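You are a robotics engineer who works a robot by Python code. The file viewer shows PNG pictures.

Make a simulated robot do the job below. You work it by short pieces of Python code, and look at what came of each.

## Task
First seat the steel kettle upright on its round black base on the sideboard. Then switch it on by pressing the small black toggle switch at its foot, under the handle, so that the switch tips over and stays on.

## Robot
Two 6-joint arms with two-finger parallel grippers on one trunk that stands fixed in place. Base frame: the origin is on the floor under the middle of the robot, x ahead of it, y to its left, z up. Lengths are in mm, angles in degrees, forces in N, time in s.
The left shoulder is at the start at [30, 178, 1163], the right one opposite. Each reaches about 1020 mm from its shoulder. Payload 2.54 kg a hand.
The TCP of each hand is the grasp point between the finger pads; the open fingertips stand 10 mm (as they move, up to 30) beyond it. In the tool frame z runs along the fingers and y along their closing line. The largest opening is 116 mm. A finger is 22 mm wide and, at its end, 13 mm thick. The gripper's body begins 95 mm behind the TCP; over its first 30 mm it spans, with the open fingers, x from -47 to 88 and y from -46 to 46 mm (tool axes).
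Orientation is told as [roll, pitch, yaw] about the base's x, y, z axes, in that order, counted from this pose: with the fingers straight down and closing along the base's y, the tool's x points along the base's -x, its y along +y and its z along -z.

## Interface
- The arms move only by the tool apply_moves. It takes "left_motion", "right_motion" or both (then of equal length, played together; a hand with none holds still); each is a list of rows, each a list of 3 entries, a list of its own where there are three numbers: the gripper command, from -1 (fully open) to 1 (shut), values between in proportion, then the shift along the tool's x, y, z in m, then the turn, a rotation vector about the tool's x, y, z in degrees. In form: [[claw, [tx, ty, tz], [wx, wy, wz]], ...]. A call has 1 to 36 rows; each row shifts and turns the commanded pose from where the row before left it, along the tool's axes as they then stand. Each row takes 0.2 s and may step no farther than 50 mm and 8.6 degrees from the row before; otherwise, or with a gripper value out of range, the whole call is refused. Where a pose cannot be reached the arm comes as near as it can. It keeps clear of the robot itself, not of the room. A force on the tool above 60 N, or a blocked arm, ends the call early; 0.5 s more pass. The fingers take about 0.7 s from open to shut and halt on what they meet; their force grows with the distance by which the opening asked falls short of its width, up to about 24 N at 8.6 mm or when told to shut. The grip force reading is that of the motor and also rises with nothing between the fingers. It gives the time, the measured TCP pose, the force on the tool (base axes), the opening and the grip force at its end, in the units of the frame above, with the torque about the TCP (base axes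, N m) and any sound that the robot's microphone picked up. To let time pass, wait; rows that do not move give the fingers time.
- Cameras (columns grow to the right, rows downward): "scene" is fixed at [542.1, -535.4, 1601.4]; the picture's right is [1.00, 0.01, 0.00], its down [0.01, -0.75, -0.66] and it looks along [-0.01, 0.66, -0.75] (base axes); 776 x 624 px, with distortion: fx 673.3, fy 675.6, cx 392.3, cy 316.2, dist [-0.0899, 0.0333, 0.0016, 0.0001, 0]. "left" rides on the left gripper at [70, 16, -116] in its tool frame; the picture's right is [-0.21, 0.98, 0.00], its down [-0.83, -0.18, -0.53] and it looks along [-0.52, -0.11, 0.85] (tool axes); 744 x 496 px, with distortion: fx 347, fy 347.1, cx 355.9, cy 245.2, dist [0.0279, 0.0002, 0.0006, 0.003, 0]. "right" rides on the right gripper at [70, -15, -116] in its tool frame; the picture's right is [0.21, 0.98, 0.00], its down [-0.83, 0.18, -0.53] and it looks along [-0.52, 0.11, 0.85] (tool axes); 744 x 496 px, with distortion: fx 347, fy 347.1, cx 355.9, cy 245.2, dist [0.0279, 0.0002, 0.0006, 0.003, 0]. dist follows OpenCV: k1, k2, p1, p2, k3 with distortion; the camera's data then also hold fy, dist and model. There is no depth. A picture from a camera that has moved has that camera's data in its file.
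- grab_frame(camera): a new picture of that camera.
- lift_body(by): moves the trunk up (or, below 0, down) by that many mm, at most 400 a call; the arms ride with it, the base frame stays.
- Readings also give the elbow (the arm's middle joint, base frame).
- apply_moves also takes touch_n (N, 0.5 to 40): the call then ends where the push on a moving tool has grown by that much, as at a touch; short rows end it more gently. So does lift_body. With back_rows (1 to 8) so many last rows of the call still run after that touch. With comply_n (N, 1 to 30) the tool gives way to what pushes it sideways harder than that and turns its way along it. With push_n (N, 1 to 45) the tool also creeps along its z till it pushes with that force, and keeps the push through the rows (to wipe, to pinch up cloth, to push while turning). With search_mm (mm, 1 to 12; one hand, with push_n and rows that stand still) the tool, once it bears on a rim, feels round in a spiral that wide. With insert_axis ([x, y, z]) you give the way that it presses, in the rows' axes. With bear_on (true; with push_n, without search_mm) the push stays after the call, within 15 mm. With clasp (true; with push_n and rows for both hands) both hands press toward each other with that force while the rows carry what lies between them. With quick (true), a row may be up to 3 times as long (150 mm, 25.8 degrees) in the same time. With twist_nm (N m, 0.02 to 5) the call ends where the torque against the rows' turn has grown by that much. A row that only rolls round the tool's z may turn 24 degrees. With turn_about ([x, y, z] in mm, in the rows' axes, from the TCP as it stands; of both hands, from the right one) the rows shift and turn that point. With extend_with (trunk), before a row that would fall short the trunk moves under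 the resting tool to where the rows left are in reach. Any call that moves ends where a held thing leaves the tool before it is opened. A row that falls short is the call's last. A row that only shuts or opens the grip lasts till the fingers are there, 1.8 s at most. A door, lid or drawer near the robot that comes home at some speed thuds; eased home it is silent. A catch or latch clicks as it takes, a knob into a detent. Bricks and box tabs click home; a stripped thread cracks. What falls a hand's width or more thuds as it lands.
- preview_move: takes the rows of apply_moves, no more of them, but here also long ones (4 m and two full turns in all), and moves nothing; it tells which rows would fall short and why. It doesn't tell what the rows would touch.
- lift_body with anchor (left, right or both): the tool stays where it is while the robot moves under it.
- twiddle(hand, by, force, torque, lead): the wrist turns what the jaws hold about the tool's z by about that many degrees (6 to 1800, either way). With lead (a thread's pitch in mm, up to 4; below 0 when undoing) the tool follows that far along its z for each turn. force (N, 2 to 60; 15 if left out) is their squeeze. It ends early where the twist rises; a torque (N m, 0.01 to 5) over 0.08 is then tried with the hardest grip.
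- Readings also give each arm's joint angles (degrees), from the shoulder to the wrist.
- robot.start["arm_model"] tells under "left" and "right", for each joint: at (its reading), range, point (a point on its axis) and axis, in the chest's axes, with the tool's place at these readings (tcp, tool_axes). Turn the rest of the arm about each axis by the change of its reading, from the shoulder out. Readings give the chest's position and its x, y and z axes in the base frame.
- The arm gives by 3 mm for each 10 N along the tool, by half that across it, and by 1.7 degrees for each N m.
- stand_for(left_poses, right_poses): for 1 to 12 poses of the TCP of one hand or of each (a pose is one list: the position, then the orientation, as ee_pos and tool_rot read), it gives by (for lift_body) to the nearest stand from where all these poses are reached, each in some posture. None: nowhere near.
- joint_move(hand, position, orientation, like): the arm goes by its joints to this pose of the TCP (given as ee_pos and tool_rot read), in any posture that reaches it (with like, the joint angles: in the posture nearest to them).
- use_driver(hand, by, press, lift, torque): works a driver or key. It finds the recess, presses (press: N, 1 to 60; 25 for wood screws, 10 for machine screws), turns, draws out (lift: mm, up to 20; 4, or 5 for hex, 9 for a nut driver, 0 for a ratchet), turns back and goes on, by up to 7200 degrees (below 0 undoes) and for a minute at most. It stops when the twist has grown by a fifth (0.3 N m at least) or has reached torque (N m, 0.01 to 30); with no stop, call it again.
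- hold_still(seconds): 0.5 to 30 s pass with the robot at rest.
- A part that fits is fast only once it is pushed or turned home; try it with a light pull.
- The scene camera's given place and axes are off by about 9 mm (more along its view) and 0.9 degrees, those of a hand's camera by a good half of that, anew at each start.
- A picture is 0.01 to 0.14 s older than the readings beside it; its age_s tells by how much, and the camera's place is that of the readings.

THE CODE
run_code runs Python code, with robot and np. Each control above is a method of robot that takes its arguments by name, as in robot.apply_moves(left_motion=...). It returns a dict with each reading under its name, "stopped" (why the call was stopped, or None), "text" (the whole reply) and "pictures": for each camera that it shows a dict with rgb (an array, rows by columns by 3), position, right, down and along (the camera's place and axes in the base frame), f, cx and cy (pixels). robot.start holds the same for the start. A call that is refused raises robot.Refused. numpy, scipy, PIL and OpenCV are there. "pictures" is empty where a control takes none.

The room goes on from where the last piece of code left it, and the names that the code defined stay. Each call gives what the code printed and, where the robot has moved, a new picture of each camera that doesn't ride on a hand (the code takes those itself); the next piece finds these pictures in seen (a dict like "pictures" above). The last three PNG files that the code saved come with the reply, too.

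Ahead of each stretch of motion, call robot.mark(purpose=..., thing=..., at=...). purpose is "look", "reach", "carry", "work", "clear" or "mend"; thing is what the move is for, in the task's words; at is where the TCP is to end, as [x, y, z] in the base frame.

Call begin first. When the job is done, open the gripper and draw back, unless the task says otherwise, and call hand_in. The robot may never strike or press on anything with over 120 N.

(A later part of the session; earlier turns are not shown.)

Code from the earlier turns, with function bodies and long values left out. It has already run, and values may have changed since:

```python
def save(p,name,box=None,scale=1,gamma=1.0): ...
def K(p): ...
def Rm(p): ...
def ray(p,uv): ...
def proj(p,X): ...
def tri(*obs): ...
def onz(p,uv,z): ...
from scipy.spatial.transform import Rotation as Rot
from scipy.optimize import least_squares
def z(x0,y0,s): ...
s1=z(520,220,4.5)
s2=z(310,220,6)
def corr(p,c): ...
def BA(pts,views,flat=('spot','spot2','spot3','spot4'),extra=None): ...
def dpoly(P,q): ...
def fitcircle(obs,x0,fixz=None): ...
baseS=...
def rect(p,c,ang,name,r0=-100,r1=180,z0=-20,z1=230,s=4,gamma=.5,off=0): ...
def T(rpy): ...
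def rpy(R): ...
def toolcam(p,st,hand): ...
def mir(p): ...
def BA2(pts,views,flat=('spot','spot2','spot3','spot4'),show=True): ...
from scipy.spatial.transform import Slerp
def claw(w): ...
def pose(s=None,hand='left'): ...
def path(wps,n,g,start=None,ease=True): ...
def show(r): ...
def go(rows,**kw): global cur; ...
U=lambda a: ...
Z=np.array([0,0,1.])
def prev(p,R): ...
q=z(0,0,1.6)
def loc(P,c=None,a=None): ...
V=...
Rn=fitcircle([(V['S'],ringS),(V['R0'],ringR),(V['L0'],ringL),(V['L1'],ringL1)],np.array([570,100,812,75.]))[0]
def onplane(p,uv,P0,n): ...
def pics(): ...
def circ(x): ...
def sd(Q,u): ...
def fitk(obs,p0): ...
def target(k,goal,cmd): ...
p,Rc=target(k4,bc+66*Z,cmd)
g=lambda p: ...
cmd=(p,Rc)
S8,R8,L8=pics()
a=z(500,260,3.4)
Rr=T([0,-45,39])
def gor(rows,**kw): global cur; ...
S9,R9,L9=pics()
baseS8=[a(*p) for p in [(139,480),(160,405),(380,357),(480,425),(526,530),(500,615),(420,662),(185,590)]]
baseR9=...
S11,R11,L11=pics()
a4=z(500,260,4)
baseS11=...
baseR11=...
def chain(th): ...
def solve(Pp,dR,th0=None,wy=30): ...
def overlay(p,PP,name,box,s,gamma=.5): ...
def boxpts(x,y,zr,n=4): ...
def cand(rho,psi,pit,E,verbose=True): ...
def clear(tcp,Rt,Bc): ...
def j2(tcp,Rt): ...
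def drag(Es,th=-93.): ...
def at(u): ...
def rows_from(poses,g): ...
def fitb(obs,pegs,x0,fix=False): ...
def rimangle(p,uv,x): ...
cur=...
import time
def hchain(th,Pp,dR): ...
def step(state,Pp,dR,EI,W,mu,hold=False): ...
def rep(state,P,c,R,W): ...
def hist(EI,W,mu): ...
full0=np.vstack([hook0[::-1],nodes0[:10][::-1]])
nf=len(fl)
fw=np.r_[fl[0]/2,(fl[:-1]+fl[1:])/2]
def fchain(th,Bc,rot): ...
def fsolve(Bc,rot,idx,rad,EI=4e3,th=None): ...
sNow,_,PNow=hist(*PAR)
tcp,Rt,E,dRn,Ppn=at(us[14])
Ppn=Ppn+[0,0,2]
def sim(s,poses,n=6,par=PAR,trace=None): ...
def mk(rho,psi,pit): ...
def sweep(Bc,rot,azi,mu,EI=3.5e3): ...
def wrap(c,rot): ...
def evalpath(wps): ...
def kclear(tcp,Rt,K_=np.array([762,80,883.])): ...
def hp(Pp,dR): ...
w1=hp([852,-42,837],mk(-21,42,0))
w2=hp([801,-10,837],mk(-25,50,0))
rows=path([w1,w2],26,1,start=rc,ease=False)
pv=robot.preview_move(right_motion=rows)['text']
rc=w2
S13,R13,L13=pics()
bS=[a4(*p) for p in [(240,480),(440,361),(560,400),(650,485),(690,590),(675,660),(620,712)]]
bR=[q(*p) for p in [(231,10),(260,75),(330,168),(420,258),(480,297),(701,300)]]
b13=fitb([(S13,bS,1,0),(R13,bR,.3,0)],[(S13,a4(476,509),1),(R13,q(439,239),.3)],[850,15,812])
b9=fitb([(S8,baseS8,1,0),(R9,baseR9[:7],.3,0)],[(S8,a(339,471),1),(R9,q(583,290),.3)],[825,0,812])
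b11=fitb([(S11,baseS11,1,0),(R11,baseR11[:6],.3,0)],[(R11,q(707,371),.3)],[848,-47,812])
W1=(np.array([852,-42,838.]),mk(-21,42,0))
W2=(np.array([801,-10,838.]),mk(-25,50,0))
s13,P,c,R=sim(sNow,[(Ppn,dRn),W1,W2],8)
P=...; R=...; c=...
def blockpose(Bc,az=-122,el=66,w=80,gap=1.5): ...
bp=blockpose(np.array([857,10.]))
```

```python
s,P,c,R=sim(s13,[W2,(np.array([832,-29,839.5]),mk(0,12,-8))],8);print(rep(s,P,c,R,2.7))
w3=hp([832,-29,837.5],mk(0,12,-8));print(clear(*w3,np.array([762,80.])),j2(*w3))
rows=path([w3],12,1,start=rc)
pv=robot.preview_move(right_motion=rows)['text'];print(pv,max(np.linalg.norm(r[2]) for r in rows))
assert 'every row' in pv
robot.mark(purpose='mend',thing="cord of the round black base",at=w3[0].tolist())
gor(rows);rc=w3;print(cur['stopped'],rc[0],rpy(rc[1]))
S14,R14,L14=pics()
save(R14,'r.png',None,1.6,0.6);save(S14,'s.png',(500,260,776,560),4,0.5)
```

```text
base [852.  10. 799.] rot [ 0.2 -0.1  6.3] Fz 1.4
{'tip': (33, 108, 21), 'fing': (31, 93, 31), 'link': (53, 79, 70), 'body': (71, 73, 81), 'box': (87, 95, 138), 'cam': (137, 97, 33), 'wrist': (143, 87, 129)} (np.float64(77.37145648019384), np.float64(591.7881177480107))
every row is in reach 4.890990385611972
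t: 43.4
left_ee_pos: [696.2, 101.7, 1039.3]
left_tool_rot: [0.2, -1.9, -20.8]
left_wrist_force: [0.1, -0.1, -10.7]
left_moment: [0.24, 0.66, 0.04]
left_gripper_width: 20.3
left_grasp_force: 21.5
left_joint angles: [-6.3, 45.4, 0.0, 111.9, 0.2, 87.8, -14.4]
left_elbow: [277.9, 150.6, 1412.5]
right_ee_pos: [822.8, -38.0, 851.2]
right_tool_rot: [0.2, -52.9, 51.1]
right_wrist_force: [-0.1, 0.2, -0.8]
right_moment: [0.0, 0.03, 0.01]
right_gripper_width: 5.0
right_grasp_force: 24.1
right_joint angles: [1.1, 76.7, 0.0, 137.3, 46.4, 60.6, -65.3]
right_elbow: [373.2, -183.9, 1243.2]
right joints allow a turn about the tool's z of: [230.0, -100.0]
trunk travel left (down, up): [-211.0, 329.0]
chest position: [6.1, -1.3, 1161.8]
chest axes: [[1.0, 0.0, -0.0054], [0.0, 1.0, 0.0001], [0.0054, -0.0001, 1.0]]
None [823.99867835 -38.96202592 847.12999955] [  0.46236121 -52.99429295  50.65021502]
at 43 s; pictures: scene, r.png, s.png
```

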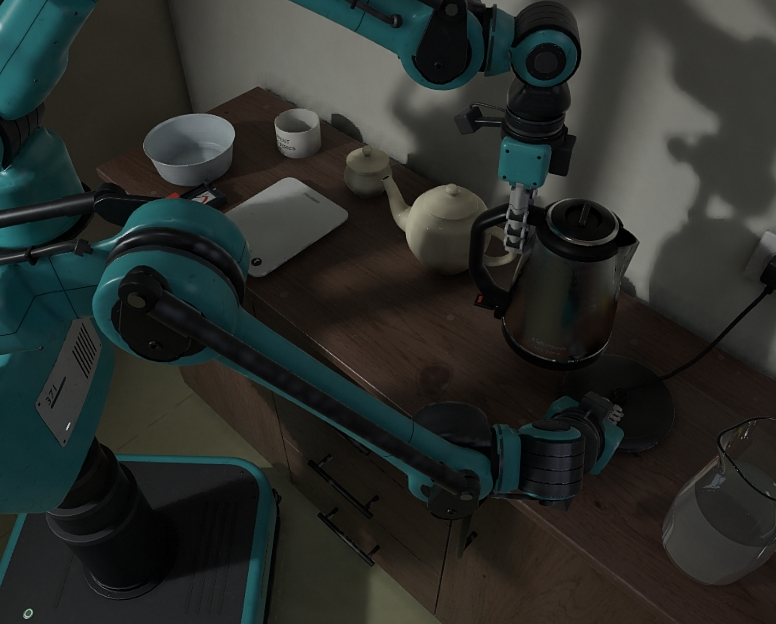

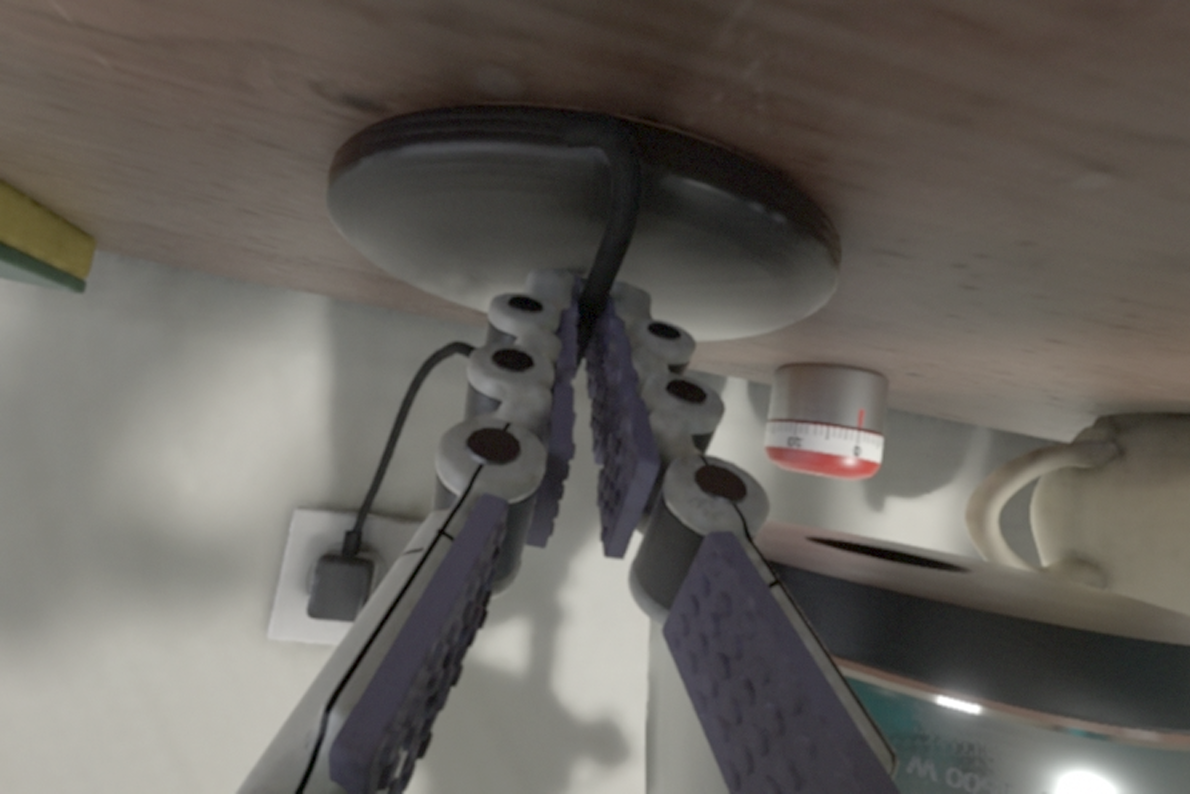

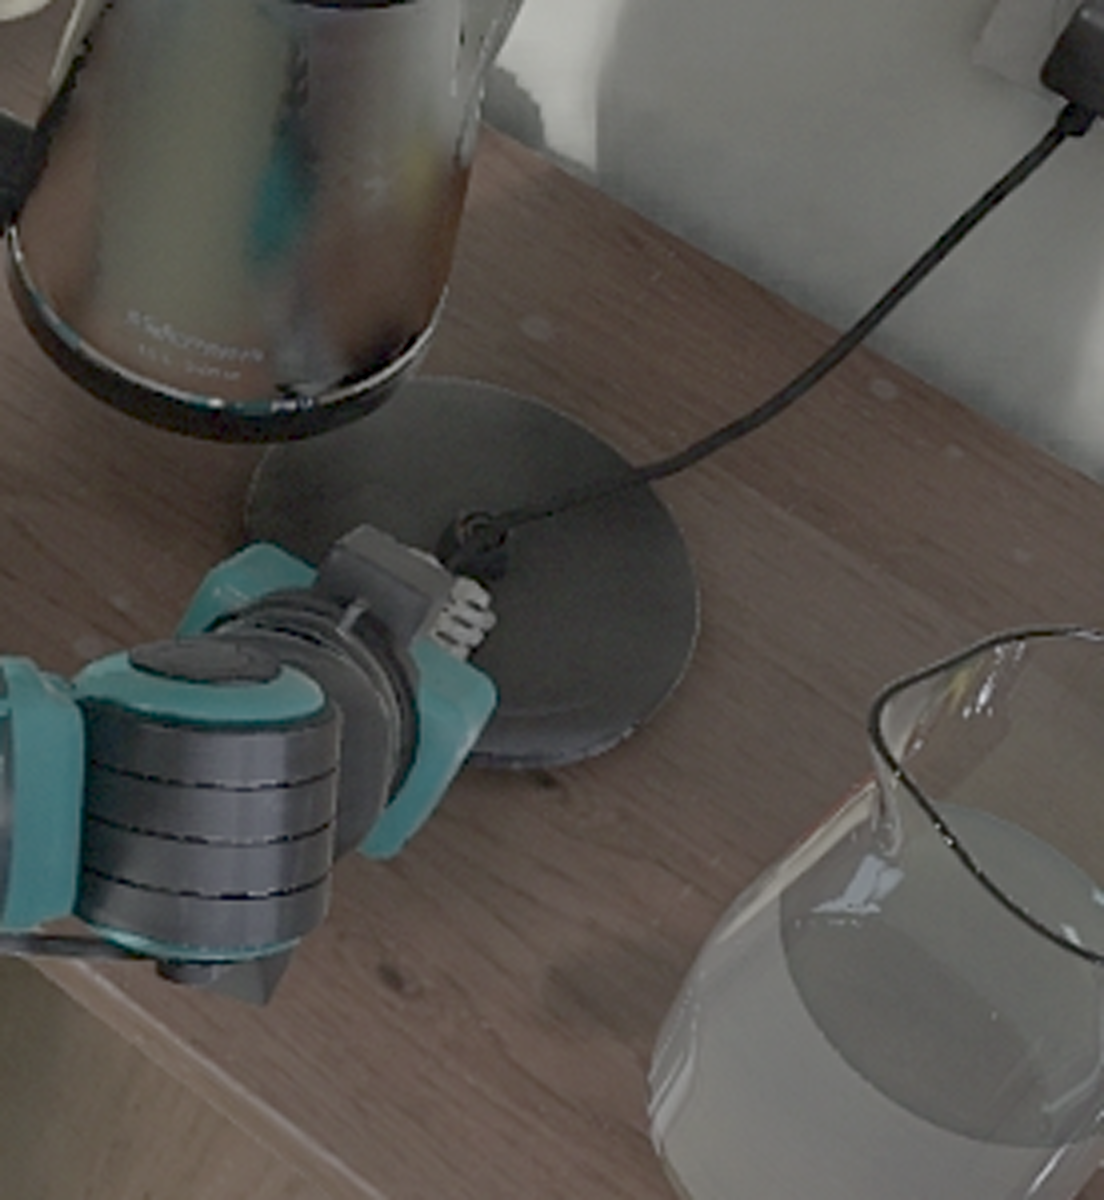

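```python
bS=[a4(*p) for p in [(246,515),(262,460),(440,377),(560,412),(680,545),(700,610),(680,690),(630,738)]]
bR=[q(*p) for p in [(328,195),(350,245),(420,288),(480,310),(720,340),(800,318),(841,265)]]
b14=fitb([(S14,bS,1,0),(R14,bR,.3,0)],[],[855,8,812]);print(rimangle(R14,q(566,135),b14))
cR14=np.array([q(*p) for p in [(475,352),(455,348),(432,360),(410,395),(390,445),(370,495),(356,530)]])
for uv in [(600,490),(660,470),(700,450),(750,422),(800,385),(900,290)]:
    uv=a4(*uv);zs=np.arange(790,960,.5);e_=[dpoly(cR14,proj(R14,onz(S14,uv,zz))[0]) for zz in zs];i=np.argmin(e_);print(onz(S14,uv,zs[i]).round(1),round(e_[i],1))
def free(Bc,rot,push,EI=3.5e3):
    th=np.zeros(3*nf);Bc=np.array(Bc,float);kk=np.repeat(np.sqrt(EI/fw),3);P_,_=fchain(th,Bc,0)
    for w in (1,0):
        def f(x):
            P,RR=fchain(x,Bc,rot);return np.r_[kk*x,3*(P[-1]-full0[-1]),np.sqrt(EI/15)*Rot.from_matrix(RR[-1]).as_rotvec(),w*(P[11]-P_[11]-push)]
        s=least_squares(f,th,method='lm');th=s.x
    P,_=fchain(th,Bc,rot);print(Bc,rot,push,'E',round(s.cost,1),'z',P[4:13,2].round(),'side',((P[4:13,:2]-Bc)@U(-50)[:2]).round());return P
for push in ([-15,0,45],[10,-40,0],[0,0,-40]): free(b14[:2],2,push)
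for Bc,rot in [((825,0),20),((828,3),20),((822,0),22),((828,0),16)]: free(Bc,rot,[0,0,-20]);print(wrap(np.array(Bc),rot))
```

```text
base [856.4   9.  810.4   1.3  -0.1] rms 0.87
(np.float64(-117.5), array([819.6, -61.6, 803.7]), np.float64(15.3))
[896.8  20.3 838. ] 12.5
[922.6  32.3 833.5] 0.2
[941.   43.4 830.5] 0.1
[961.2  53.7 833.5] 0.0
[981.7  66.7 838.5] 0.0
[1033.3  111.8  838.5] 0.0
[856.43534987   8.9691474 ] 2 [-15, 0, 45] E 16.7 z [829. 833. 837. 841. 845. 851. 856. 864. 874.] side [ 13.   8.   2.  -7. -17. -27. -30. -19.  -1.]
[856.43534987   8.9691474 ] 2 [10, -40, 0] E 16.7 z [829. 833. 837. 841. 845. 851. 856. 864. 874.] side [ 13.   8.   2.  -7. -17. -27. -30. -19.  -1.]
[856.43534987   8.9691474 ] 2 [0, 0, -40] E 16.7 z [829. 833. 837. 841. 845. 851. 856. 864. 874.] side [ 13.   8.   2.  -7. -17. -27. -30. -19.  -1.]
[825.   0.] 20 [0, 0, -20] E 2.5 z [830. 834. 838. 844. 850. 858. 864. 872. 882.] side [36. 31. 26. 19. 13.  8.  8. 18. 31.]
303.8792914847455
[828.   3.] 20 [0, 0, -20] E 4.0 z [830. 834. 838. 844. 850. 857. 864. 872. 881.] side [35. 30. 24. 17.  9.  4.  3. 13. 27.]
299.6419366147601
[822.   0.] 22 [0, 0, -20] E 2.3 z [830. 834. 838. 844. 850. 858. 865. 873. 882.] side [38. 33. 28. 22. 15. 11. 12. 21. 33.]
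303.35384473192556
[828.   0.] 16 [0, 0, -20] E 2.5 z [830. 834. 838. 844. 850. 857. 864. 872. 881.] side [31. 27. 22. 16. 10.  6.  6. 16. 29.]
307.1796389287339
at 43 s; pictures: none, as the robot has not moved
```

```python
def sweep2(Bc,rot,traj,mu,EI=3.5e3,verbose=True):
    Bc=np.array(Bc,float);th=np.zeros(3*nf);kk=np.repeat(np.sqrt(EI/fw),3)
    ii=np.r_[np.arange(1,7,.5),np.arange(7,12.1,.25)];i0=ii.astype(int);fr=(ii-i0)[:,None];n=len(ii)
    dens=lambda P:P[i0]*(1-fr)+P[i0+1]*fr
    def sdf(Q):
        dr=np.linalg.norm(Q[:,:2],axis=1)-np.interp(Q[:,2],[35,180],[73.5,52]);dz=2-Q[:,2]
        return np.hypot(np.maximum(dr,0),np.maximum(dz,0))+np.minimum(np.maximum(dr,dz),0)-5.5
    Qp=None;N=np.zeros(n);log=[]
    for (K3,Rk) in traj:
        sl=np.ones(n)*1
        for it in range(3):
            wf=np.sqrt(mu*N/np.maximum(sl,.1))
            def f(x):
                P,RR=fchain(x,Bc,rot);Q=(dens(P)-K3)@Rk
                return np.r_[kk*x,2*(P[-1]-full0[-1]),np.sqrt(EI/15)*Rot.from_matrix(RR[-1]).as_rotvec(),(((Q-Qp) if Qp is not None else Q*0)*(wf[:,None]+.01)).ravel(),1.0*np.minimum(sdf(Q),0)]
            s=least_squares(f,th,method='lm',max_nfev=1500);th=s.x;P,RR=fchain(th,Bc,rot);Q=(dens(P)-K3)@Rk;N=.3*N+.7*(-1.0*s.fun[-n:])
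            if Qp is not None: sl=np.linalg.norm(Q-Qp,axis=1)
        Qp=Q;near=np.linalg.norm(Q[:,:2],axis=1)<79.5
        log.append(f"{np.linalg.norm(K3[:2]-Bc):.0f}:{N.sum():.1f}N/{(Q[near,2].min() if near.any() else 99):.0f}")
    print('mu',mu,'min r',np.linalg.norm(Q[Q[:,2]<30,:2],axis=1).min().round(),' '.join(log[::2]))
def ktraj(Bc,azi,tau,rise,ds=np.arange(80,-1,-4.)):
    out=[]
    for d_ in ds:
        t_=tau*np.clip((75-d_)/30,0,1);zc=830.5+max(d_+7,0)*np.tan(np.radians(t_))+rise*np.clip((50-d_)/50,0,1)
        out.append((np.r_[np.array(Bc)+d_*U(azi)[:2],zc],Rot.from_rotvec(np.cross(Z,-U(azi))*t_,degrees=True).as_matrix()))
    return out
t0=time.time()
for azi,tau,rise in [(120,0,0),(120,4,0),(120,0,8),(100,0,0),(145,0,0)]:
    print(azi,tau,rise)
    for mu in (.2,.6): sweep2((827,1),20,ktraj((827,1),azi,tau,rise),mu)
print(time.time()-t0)
```

```text
120 0 0
mu 0.2 min r 78.0 80:0.0N/99 72:0.0N/25 64:0.4N/22 56:0.6N/21 48:0.7N/19 40:0.7N/17 32:0.8N/15 24:1.0N/13 16:1.3N/9 8:1.8N/8 0:2.5N/7
mu 0.6 min r 78.0 80:0.0N/99 72:0.0N/25 64:0.4N/23 56:0.6N/23 48:0.7N/23 40:0.7N/22 32:0.8N/21 24:0.8N/17 16:1.0N/14 8:1.5N/8 0:2.5N/6
120 4 0
mu 0.2 min r 78.0 80:0.0N/99 72:0.0N/23 64:0.4N/21 56:0.6N/20 48:0.7N/17 40:0.7N/14 32:0.9N/13 24:1.1N/11 16:1.5N/9 8:2.1N/10 0:2.8N/10
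mu 0.6 min r 78.0 80:0.0N/99 72:0.0N/25 64:0.4N/23 56:0.6N/23 48:0.7N/22 40:0.7N/22 32:0.8N/20 24:0.9N/18 16:1.2N/15 8:1.7N/11 0:2.8N/8
120 0 8
mu 0.2 min r 78.0 80:0.0N/99 72:0.0N/25 64:0.4N/22 56:0.6N/21 48:0.7N/19 40:0.7N/17 32:0.8N/15 24:0.9N/11 16:1.2N/8 8:1.6N/3 0:2.6N/4
mu 0.6 min r 78.0 80:0.0N/99 72:0.0N/25 64:0.4N/23 56:0.6N/23 48:0.7N/23 40:0.7N/21 32:0.7N/20 24:0.7N/15 16:0.9N/10 8:1.4N/3 0:2.4N/-1
100 0 0
mu 0.2 min r 78.0 80:0.2N/24 72:0.5N/24 64:0.5N/22 56:0.6N/19 48:0.6N/17 40:0.7N/15 32:0.8N/13 24:0.9N/12 16:1.2N/11 8:1.7N/11 0:2.5N/8
mu 0.6 min r 78.0 80:0.2N/24 72:0.5N/25 64:0.6N/25 56:0.6N/25 48:0.7N/25 40:0.7N/25 32:0.7N/24 24:0.8N/23 16:1.0N/16 8:1.4N/14 0:2.3N/11
145 0 0
mu 0.2 min r 78.0 80:0.0N/99 72:0.0N/99 64:0.2N/18 56:0.6N/17 48:0.8N/15 40:0.9N/11 32:1.1N/8 24:1.5N/6 16:1.9N/6 8:2.1N/6 0:2.6N/8
mu 0.6 min r 78.0 80:0.0N/99 72:0.0N/99 64:0.2N/18 56:0.5N/17 48:0.7N/16 40:0.9N/15 32:1.0N/10 24:1.3N/7 16:1.8N/5 8:2.4N/3 0:3.1N/1
49.2069673538208
at 43 s; pictures: none, as the robot has not moved
```

```python
roff=np.array([-1,1.4,3.3])
print(onz(S14,a4(481,527),828))
peg=np.array([856.3,9.,0]);Bt=np.array([826.5,1.,0])
def pegpose(c,yaw,pit): Rt=T([0,pit,yaw]);return c+U(yaw)*4+Z*(815.5+11.5*np.sin(np.radians(-pit)))-29*Rt[:,2],Rt
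for pit in (-30,-40):
  for yaw in (38,45):
    A_=pegpose(peg,yaw,pit);B_=pegpose(Bt,yaw+19,pit);print(pit,yaw,kclear(*A_).round(),kclear(*B_).round(),j2(*A_)[0].round(1),j2(*B_)[0].round(1))
for az in(-105,-112):
    bp=blockpose(Bt[:2],az);print(az,j2(*bp)[0].round(1),kclear(*bp).round(),clear(*bp,Bt[:2]))
```

```text
[855.39327563  11.5036307  828.        ]
-30 38 0.0 8.0 78.2 77.8
-30 45 3.0 14.0 80.1 80.7
-40 38 1.0 17.0 75.6 76.8
-40 45 8.0 21.0 77.5 80.0
-105 83.1 86.0 {'tip': (-7, 84, 0), 'fing': (-1, 69, 17), 'link': (29, 51, 75), 'body': (36, 43, 105), 'box': (22, 69, 143), 'cam': (117, 56, 88), 'wrist': (73, 37, 193)}
-112 78.1 79.0 {'tip': (-7, 94, 0), 'fing': (-1, 83, 17), 'link': (29, 68, 75), 'body': (36, 62, 105), 'box': (22, 84, 143), 'cam': (117, 79, 88), 'wrist': (73, 56, 193)}
at 43 s; pictures: none, as the robot has not moved
```

```python
peg=np.array([856.2,10.,0])
A_=pegpose(peg,43,-38);B_=pegpose(Bt,62,-38)
Kh=np.array([750,114,883.]);print(kclear(*A_,Kh),kclear(*B_,Kh),j2(*B_))
wA=(A_[0]-roff,A_[1]);pL=cmd[0]+np.array([-12,34,0.])
zr=lambda g,n:[[g,[0,0,0],[0,0,0]]]*n
rowsR=zr(claw(50),3)+path([wA],8,claw(50),start=rc)
rowsL=path([(pL,Rc)],7,1,start=cmd)+zr(1,4)
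pv=robot.preview_move(right_motion=rowsR,left_motion=rowsL)['text'];print(pv);assert 'every row' in pv
robot.mark(purpose='mend',thing="round black base",at=wA[0].tolist())
cur=robot.apply_moves(left_motion=rowsL,right_motion=rowsR);print(cur['text'],A_[0]);rc=wA;cmd=(pL,Rc)
S15,R15,L15=pics()
save(R15,'r.png',None,1.6,0.6);save(S15,'s.png',(500,260,776,560),4,0.5)
```

```text
40.5593243012908 50.479178152504055 (np.float64(78.95886341356974), np.float64(628.2300048565029))
every row is in reach
t: 45.9
left_ee_pos: [684.3, 138.2, 1039.8]
left_tool_rot: [0.2, -1.9, -20.8]
left_wrist_force: [-0.3, -0.3, -11.2]
left_moment: [0.24, 0.62, 0.0]
left_gripper_width: 20.3
left_grasp_force: 21.8
left_joint angles: [-3.4, 43.1, 0.0, 113.7, 0.3, 87.8, -17.3]
left_elbow: [272.0, 161.8, 1420.5]
right_ee_pos: [845.3, 1.1, 846.2]
right_tool_rot: [0.1, -37.7, 43.3]
right_wrist_force: [0.4, -0.6, 1.1]
right_moment: [-0.04, -0.04, 0.0]
right_gripper_width: 50.1
right_grasp_force: 0.2
right_joint angles: [-6.2, 77.2, 0.0, 127.0, 25.0, 60.5, -43.8]
right_elbow: [372.3, -141.8, 1239.3]
left joints allow a turn about the tool's z of: [150.0, -190.0]
right joints allow a turn about the tool's z of: [210.0, -120.0]
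trunk travel left (down, up): [-211.0, 329.0]
chest position: [5.9, -0.8, 1161.8]
chest axes: [[1.0, 0.0, -0.0052], [0.0, 1.0, -0.0003], [0.0052, 0.0003, 1.0]] [846.06769214   0.55147006 845.43241882]
at 46 s; pictures: scene, r.png, s.png
```

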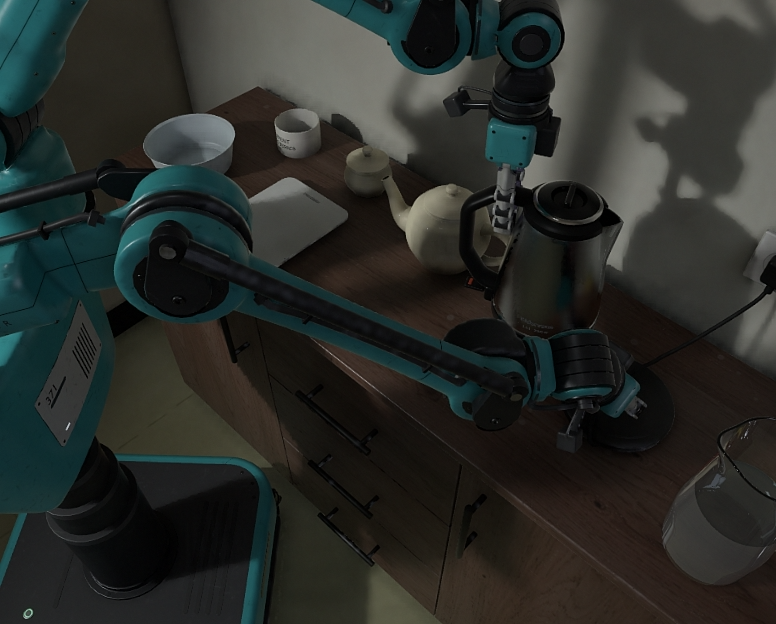

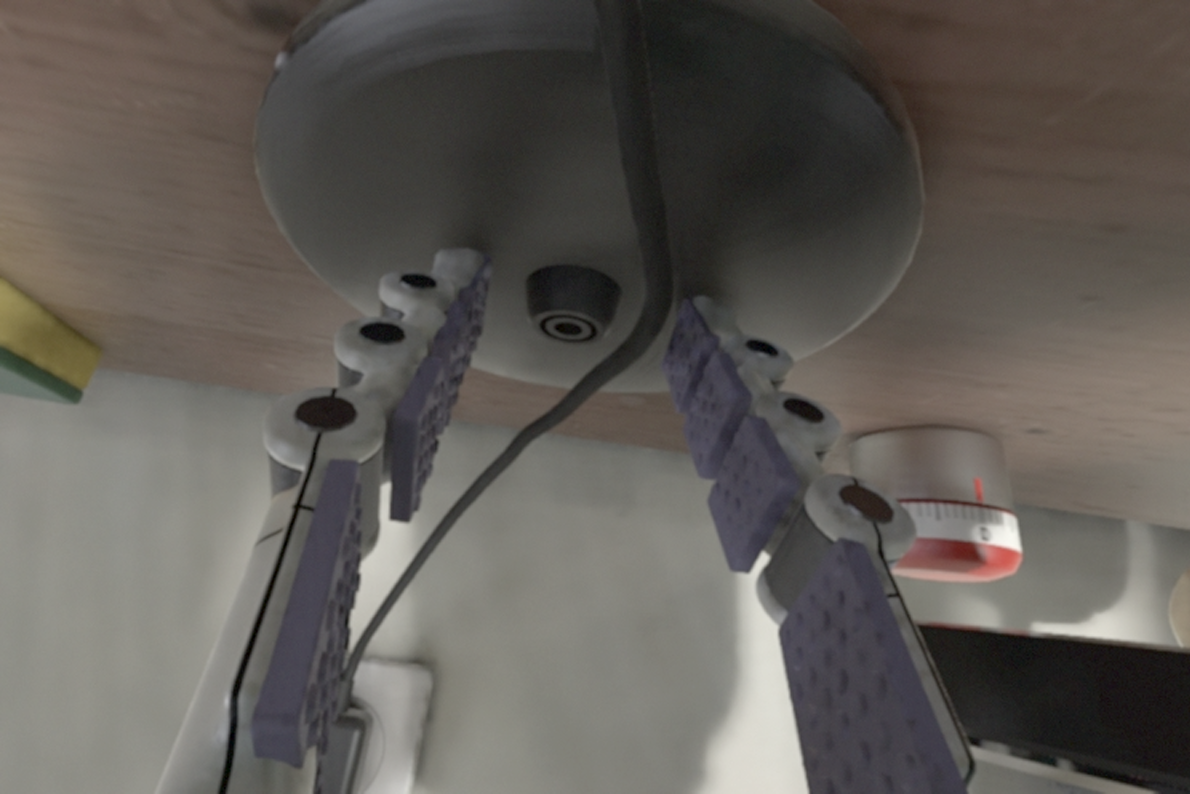

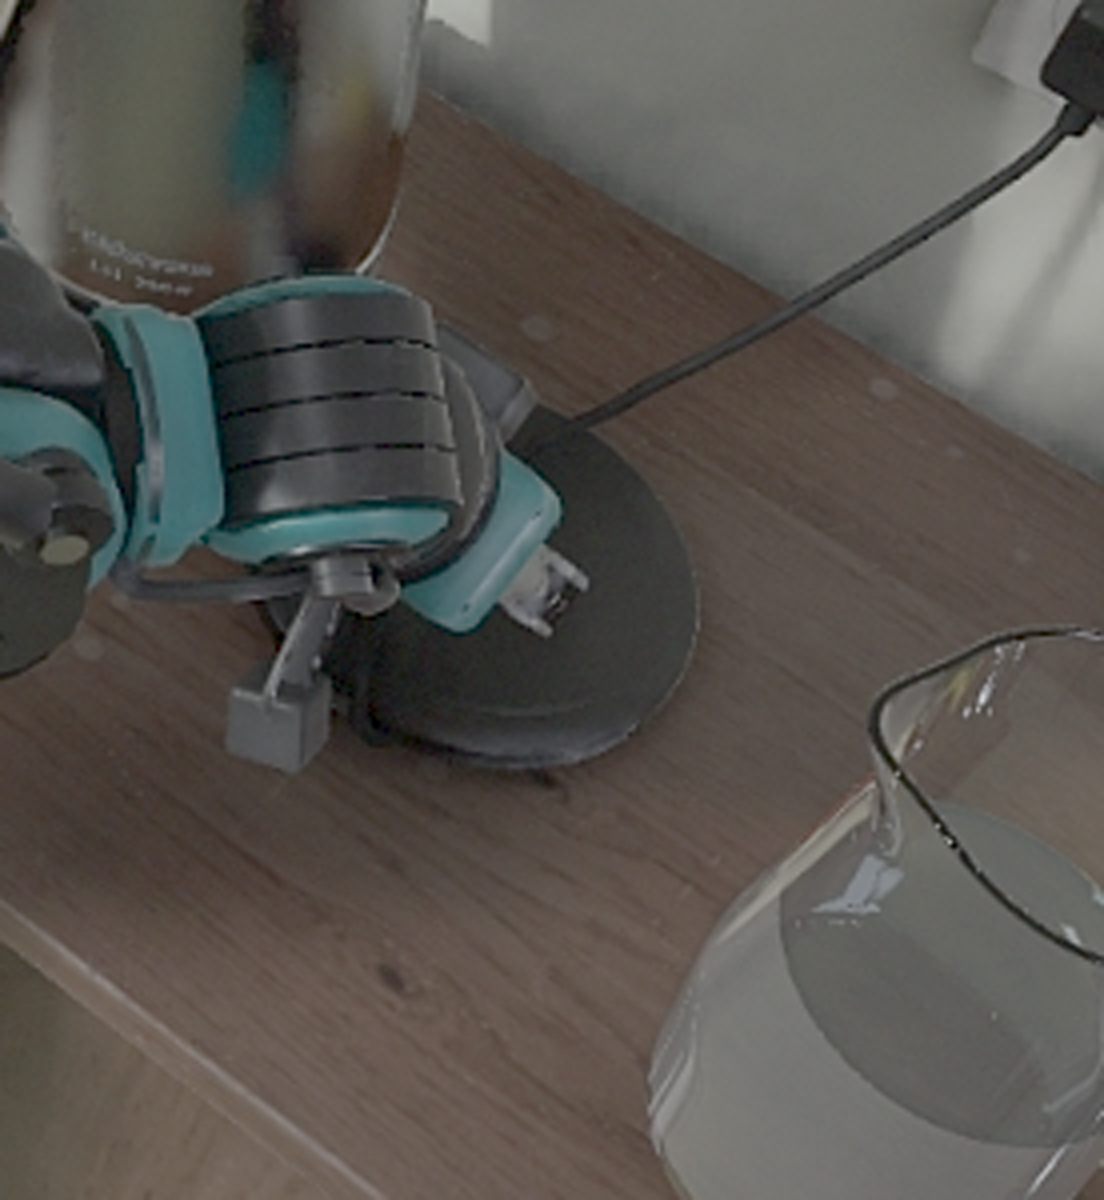

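```python
gor([[claw(w),[0,0,0],[0,0,0]] for w in (14,14)])
S16,R16,L16=pics()
if cur['right_gripper_width']>16 and cur['right_grasp_force']>5 and np.linalg.norm(cur['right_mean force'])<12:
    wB=(B_[0]-roff,B_[1]);robot.mark(purpose='mend',thing="round black base",at=wB[0].tolist())
    gor(path([wB],9,claw(14),start=rc));rc=wB
S17,R17,L17=pics()
save(np.vstack([R16['rgb'][:300],R17['rgb']]),'r.png',None,1.4,0.6);save(S17,'s.png',(500,260,776,560),4,0.5)
```

```text
t: 46.9
left_ee_pos: [684.5, 138.1, 1039.7]
left_tool_rot: [0.2, -1.9, -20.8]
left_wrist_force: [0.1, 0.2, -11.5]
left_mean force: [0.05, 0.12, -11.0]
left_moment: [0.27, 0.58, 0.02]
left_gripper_width: 20.3
left_grasp_force: 21.2
left_joint angles: [-3.4, 43.2, 0.0, 113.7, 0.3, 87.8, -17.3]
left_elbow: [271.6, 162.0, 1422.7]
right_ee_pos: [844.8, -0.7, 846.2]
right_tool_rot: [-0.4, -37.9, 43.2]
right_wrist_force: [-1.5, 0.0, 1.0]
right_mean force: [-0.79, -0.19, 1.68]
right_moment: [-0.02, -0.07, -0.01]
right_gripper_width: 22.4
right_grasp_force: 19.2
right_joint angles: [-6.2, 76.9, 0.0, 127.4, 25.0, 60.2, -43.9]
right_elbow: [370.8, -143.1, 1244.7]
right joints allow a turn about the tool's z of: [210.0, -120.0]
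trunk travel left (down, up): [-211.0, 329.0]
chest position: [6.7, 0.5, 1162.2]
chest axes: [[1.0, 0.0, -0.0052], [0.0, 1.0, -0.0003], [0.0052, 0.0003, 1.0]]
t: 49.3
left_ee_pos: [684.5, 138.2, 1039.7]
left_tool_rot: [0.2, -1.9, -20.8]
left_wrist_force: [-0.3, -0.9, -10.3]
left_moment: [0.22, 0.62, -0.01]
left_gripper_width: 20.3
left_grasp_force: 21.5
left_joint angles: [-3.4, 43.1, 0.0, 113.7, 0.3, 87.8, -17.3]
left_elbow: [269.6, 161.1, 1420.8]
right_ee_pos: [820.4, -11.8, 846.7]
right_tool_rot: [-0.1, -38.2, 62.2]
right_wrist_force: [1.8, 1.9, 2.0]
right_moment: [0.06, -0.04, -0.1]
right_gripper_width: 22.4
right_grasp_force: 19.6
right_joint angles: [-2.6, 78.8, 0.0, 125.0, 34.1, 71.4, -65.3]
right_elbow: [375.9, -160.3, 1231.7]
right joints allow a turn about the tool's z of: [230.0, -100.0]
trunk travel left (down, up): [-211.0, 329.0]
chest position: [7.1, 0.5, 1162.2]
chest axes: [[1.0, 0.0, -0.0054], [0.0, 1.0, -0.0004], [0.0054, 0.0004, 1.0]]
at 49 s; pictures: scene, r.png, s.png
```

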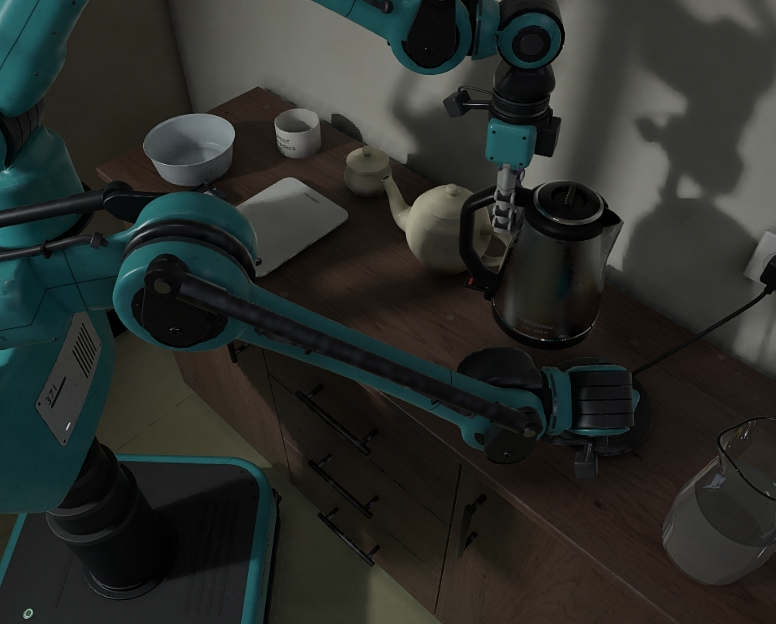

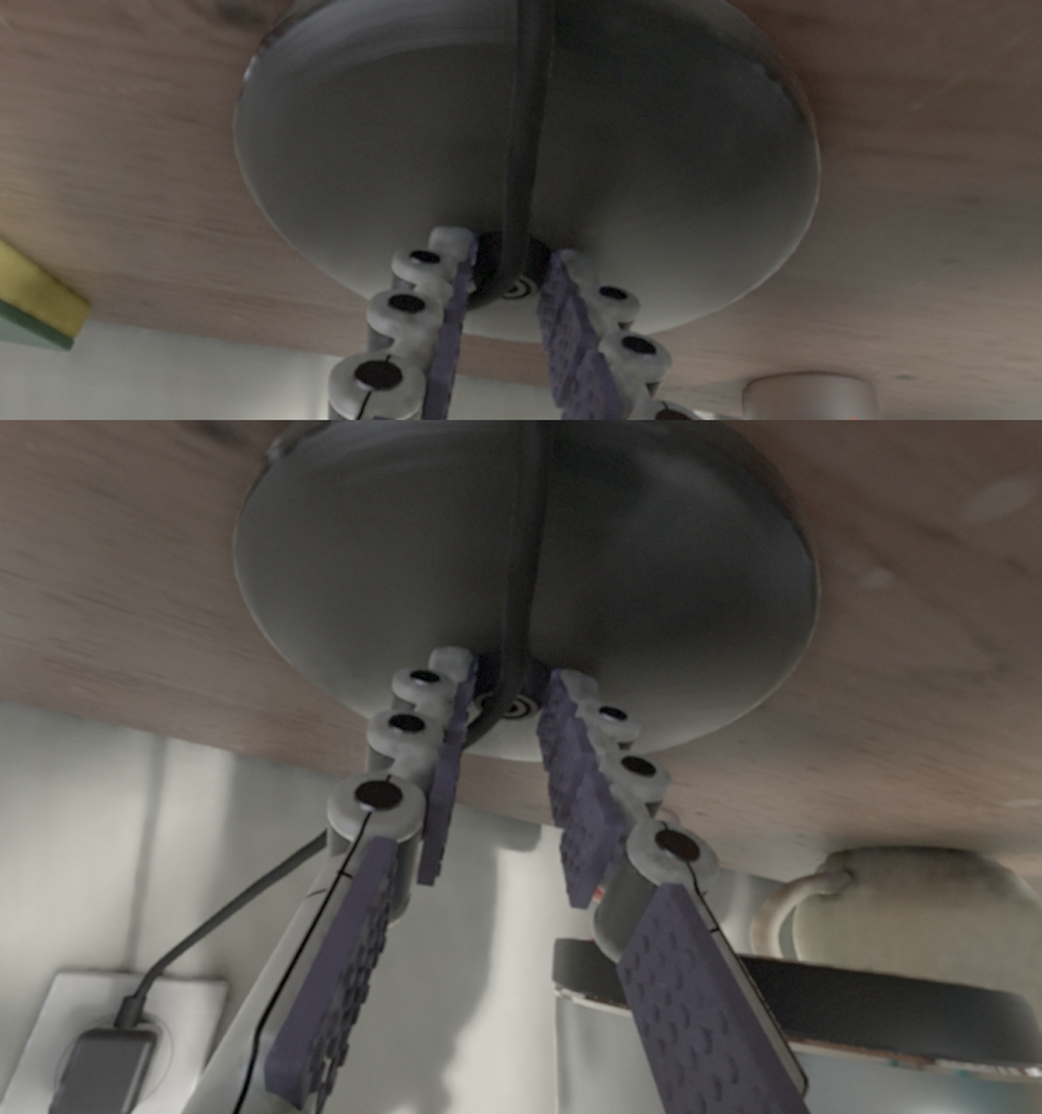

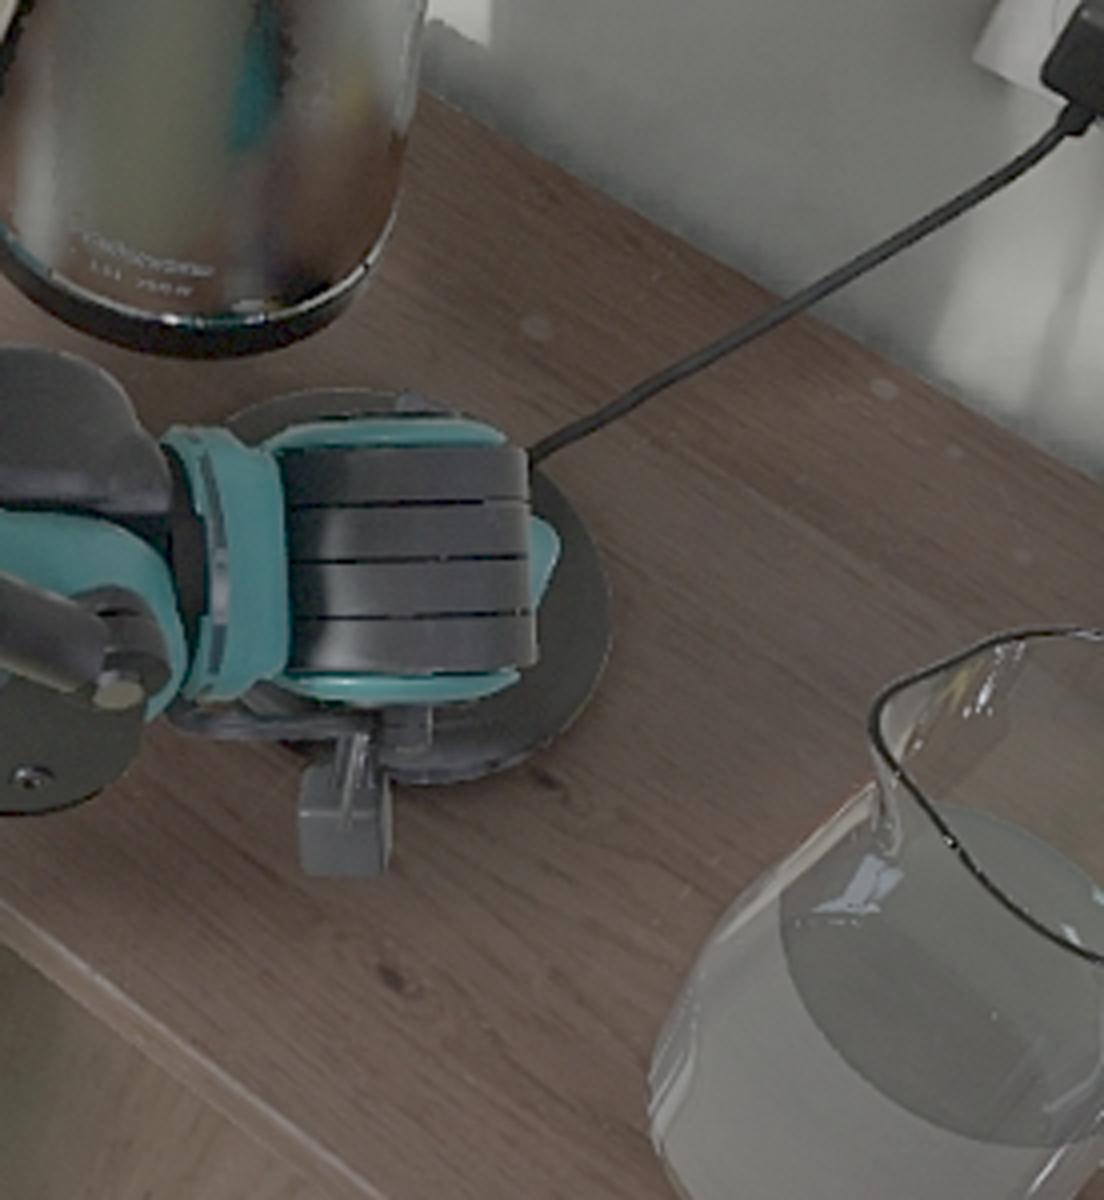

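```python
bS=[a4(*p) for p in [(230,412),(280,393),(340,387),(560,495),(600,570),(611,635),(595,700),(550,748)]]
print(fitcircle([(S17,bS)],np.array([826,0,812,80.]),fixz=811)[0])
Bn=np.array([826.3,0.5])
bp=blockpose(Bn,-110,gap=5);wB1=(bp[0]-roff-1*Z,bp[1])
wm=(wB1[0]+19*Z+U(70)*3,bp[1]);wm0=(rc[0]*.6+wm[0]*.4+3*Z,Slerp([0,1],Rot.from_matrix([rc[1],bp[1]]))(.45).as_matrix())
rows=zr(claw(60),2)+path([wm0,wm,wB1],14,claw(80),start=rc)
pv=robot.preview_move(right_motion=rows)['text'];print(pv,rc[0],wm0[0],wm[0],wB1[0]);assert 'every row' in pv
robot.mark(purpose='reach',thing="round black base",at=wB1[0].tolist())
gor(rows);rc=wB1
S18,R18,L18=pics()
save(R18,'r.png',None,1.6,0.6);save(S18,'s.png',(480,160,776,500),3.4,0.5)
```

```text
[818.9   1.4 803.8  83.3]
every row is in reach [820.99585516 -12.63251734 842.13241882] [810.98489482 -42.37259612 845.95713736] [795.96845431 -86.98271429 844.19421518] [794.94239388 -89.80179216 825.19421518]
t: 53.3
left_ee_pos: [684.5, 137.9, 1039.7]
left_tool_rot: [0.2, -1.9, -20.8]
left_wrist_force: [0.3, -0.5, -11.3]
left_moment: [0.22, 0.57, 0.0]
left_gripper_width: 20.3
left_grasp_force: 21.6
left_joint angles: [-3.4, 43.1, 0.0, 113.7, 0.3, 87.8, -17.3]
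left_elbow: [269.6, 161.1, 1420.8]
right_ee_pos: [795.0, -87.6, 828.4]
right_tool_rot: [-0.1, -24.1, 70.0]
right_wrist_force: [-0.3, -0.4, 0.0]
right_moment: [-0.01, -0.01, -0.03]
right_gripper_width: 80.1
right_grasp_force: 0.1
right_joint angles: [0.3, 79.2, 0.0, 121.7, 22.9, 81.8, -72.1]
right_elbow: [379.4, -182.5, 1230.1]
right joints allow a turn about the tool's z of: [240.0, -100.0]
trunk travel left (down, up): [-211.0, 329.0]
chest position: [7.0, 0.2, 1162.2]
chest axes: [[1.0, 0.0, -0.0054], [0.0, 1.0, -0.0001], [0.0054, 0.0001, 1.0]]
at 53 s; pictures: scene, r.png, s.png
```

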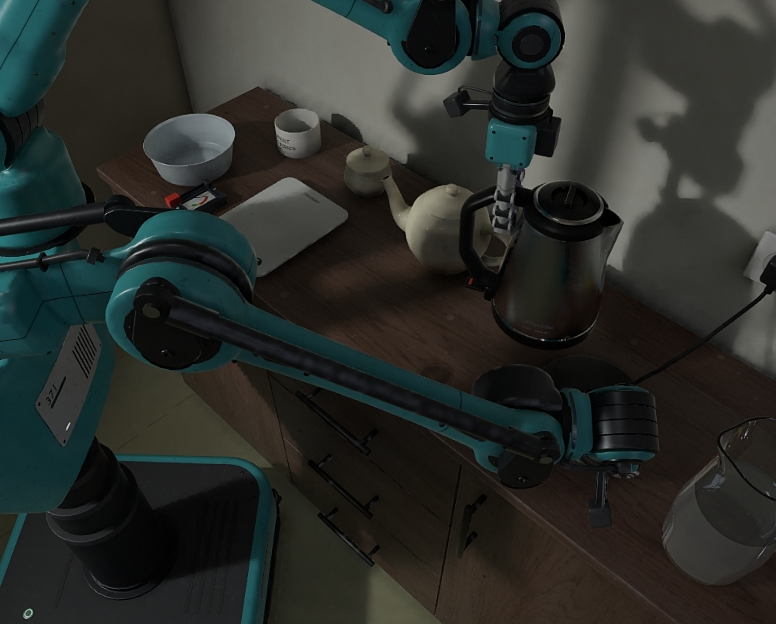

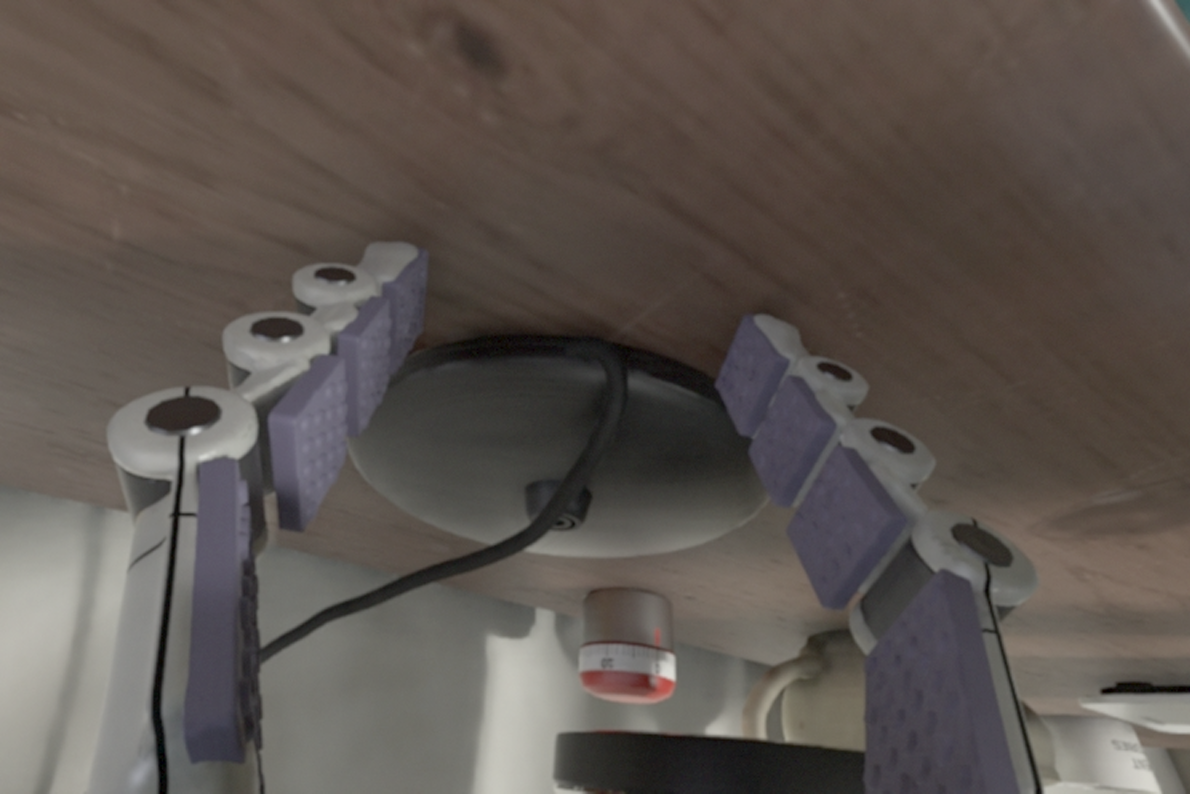

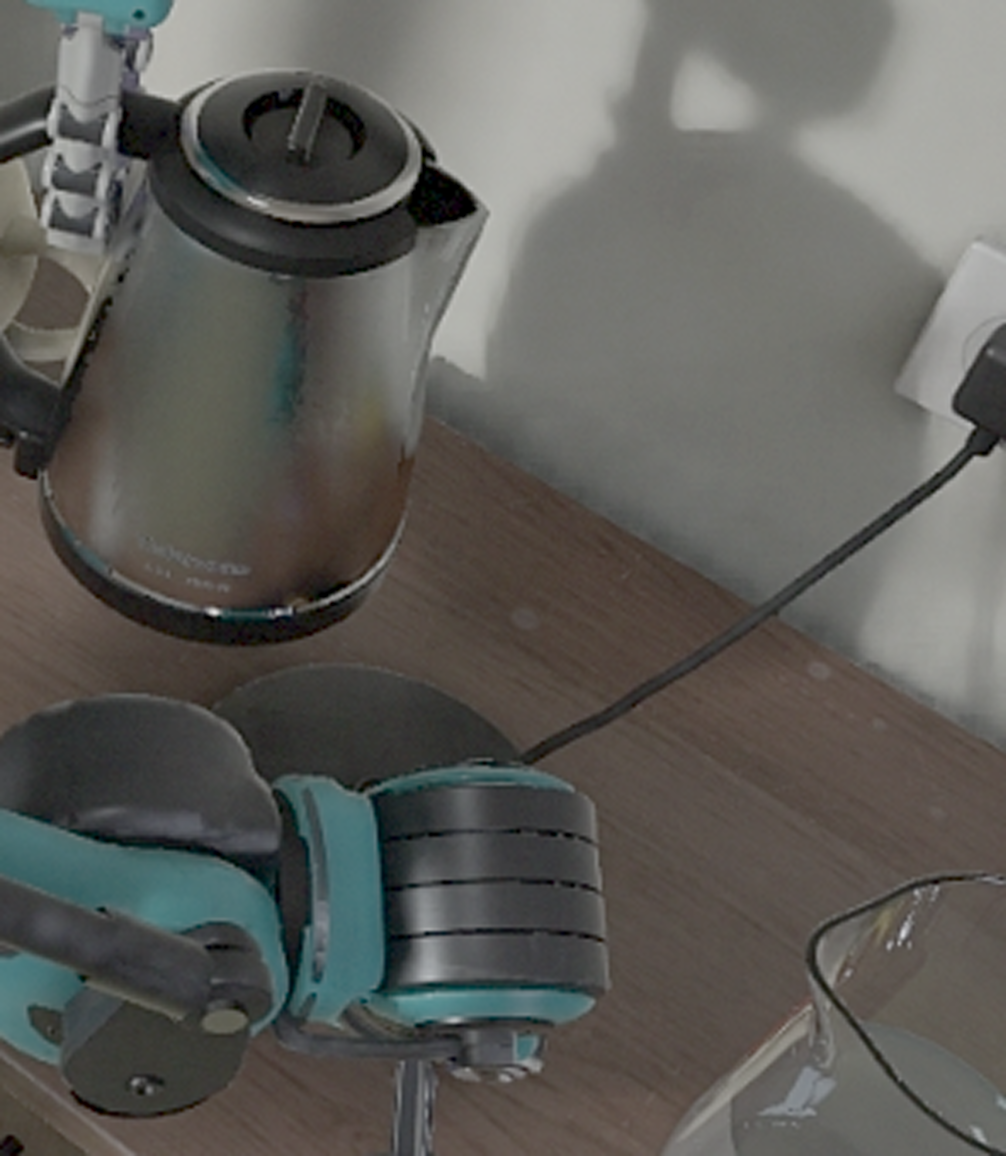

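```python
a3=z(480,160,3.4)
bS18=[a3(*p) for p in [(220,705),(270,673),(345,662),(430,680),(500,730)]]
bR18=[q(*p) for p in [(352,462),(400,510),(470,541),(600,558),(700,545),(765,507)]]
b18=fitb([(S17,bS,1,0),(S18,bS18,1,0),(R18,bR18,.3,0)],[(R18,q(561,521),.3)],[826,0,812]);print(rimangle(R18,q(566,348),b18))
fitb([(S17,bS,1,0),(S18,bS18,1,0)],[],[826,0,812],fix=True);fitb([(V['S'],baseS[:8],1,0)],[],[826,0,812],fix=True)
fitb([(R18,bR18,1,0),(R18,[q(*p) for p in [(430,347),(500,336),(560,336),(650,352),(705,373)]],1,-10)],[(R18,q(561,521),1)],[826,0,812],fix=True)
print('knot',tri((S8,a(331,829)),(R18,q(478,48))))
t_=np.array(cur['right_ee_pos']);Rt=T(cur['right_tool_rot'])
for uv,s_ in [((428,252),-1),((423,328),-1),((746,317),1),((715,384),1)]:
    W=onplane(R18,q(*uv),t_+s_*41*Rt[:,1],Rt[:,1]);print(W.round(1),(Rt.T@(W-t_)).round(1),np.linalg.norm(W[:2]-b18[:2]).round(1))
cR=np.array([q(*p) for p in [(590,460),(555,508),(520,542),(470,562),(420,577),(380,596),(330,614),(265,655)]])
for uv in [(530,757),(570,735),(610,715),(680,668)]:
    uv=a3(*uv);zs=np.arange(790,960,.5);e_=[dpoly(cR,proj(R18,onz(S18,uv,zz))[0]) for zz in zs];i=np.argmin(e_);print(onz(S18,uv,zs[i]).round(1),round(e_[i],1))
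footS=[s2(*p) for p in [(340,890),(420,975),(520,1016),(630,1027),(730,1010),(830,955)]]
print('foot0',[np.linalg.norm(onz(V['S'],u,800)[:2]-Rn[:2]).round(1) for u in footS])
footS18=[a3(*p) for p in [(45,530),(90,595),(160,632),(250,645),(320,631),(365,595)]]
footR18=[q(*p) for p in [(556,738),(620,731),(720,736),(820,746)]]
print(fitcircle([(S18,footS18),(R18,footR18)],np.array([750,114,883,75.])))
```

```text
base [819.6   1.4 813.7   3.5   2. ] rms 1.85
(np.float64(-104.0), array([800.1, -75.5, 804.7]), np.float64(11.2))
base [821.7   5.8 811.    0.    0. ] rms 2.25
base [823.5  -1.9 811.    0.    0. ] rms 0.33
base [816.2   9.7 811.1   0.1  -0.1] rms 1.73
knot (array([ 795.1, -155.4,  826.4]), [array([1.6, 0.2]), array([9.6, 0.2])])
[836.7 -93.  790.3] [  7.2 -41.   38.6] 96.0
[844.3 -72.2 798.7] [-16.5 -41.   39.9] 77.7
[754.6 -78.9 805.7] [14.4 41.  18.3] 103.4
[761.3 -60.3 812.7] [-6.5 41.  20. ] 84.9
[871.5  11.3 850. ] 0.0
[888.4  19.  854.5] 0.1
[905.7  26.6 858. ] 0.2
[935.7  42.7 868.5] 0.1
foot0 [np.float64(72.6), np.float64(72.7), np.float64(71.9), np.float64(72.0), np.float64(72.8), np.float64(73.8)]
(array([756.6, 128.6, 880.3,  83.3]), array([  1.4,  -1.6,  -1.8,  -1.1,   0.1,   3.7, -10.1,   1.1,   5.2,
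         3.7]))
at 53 s; pictures: none, as the robot has not moved
```

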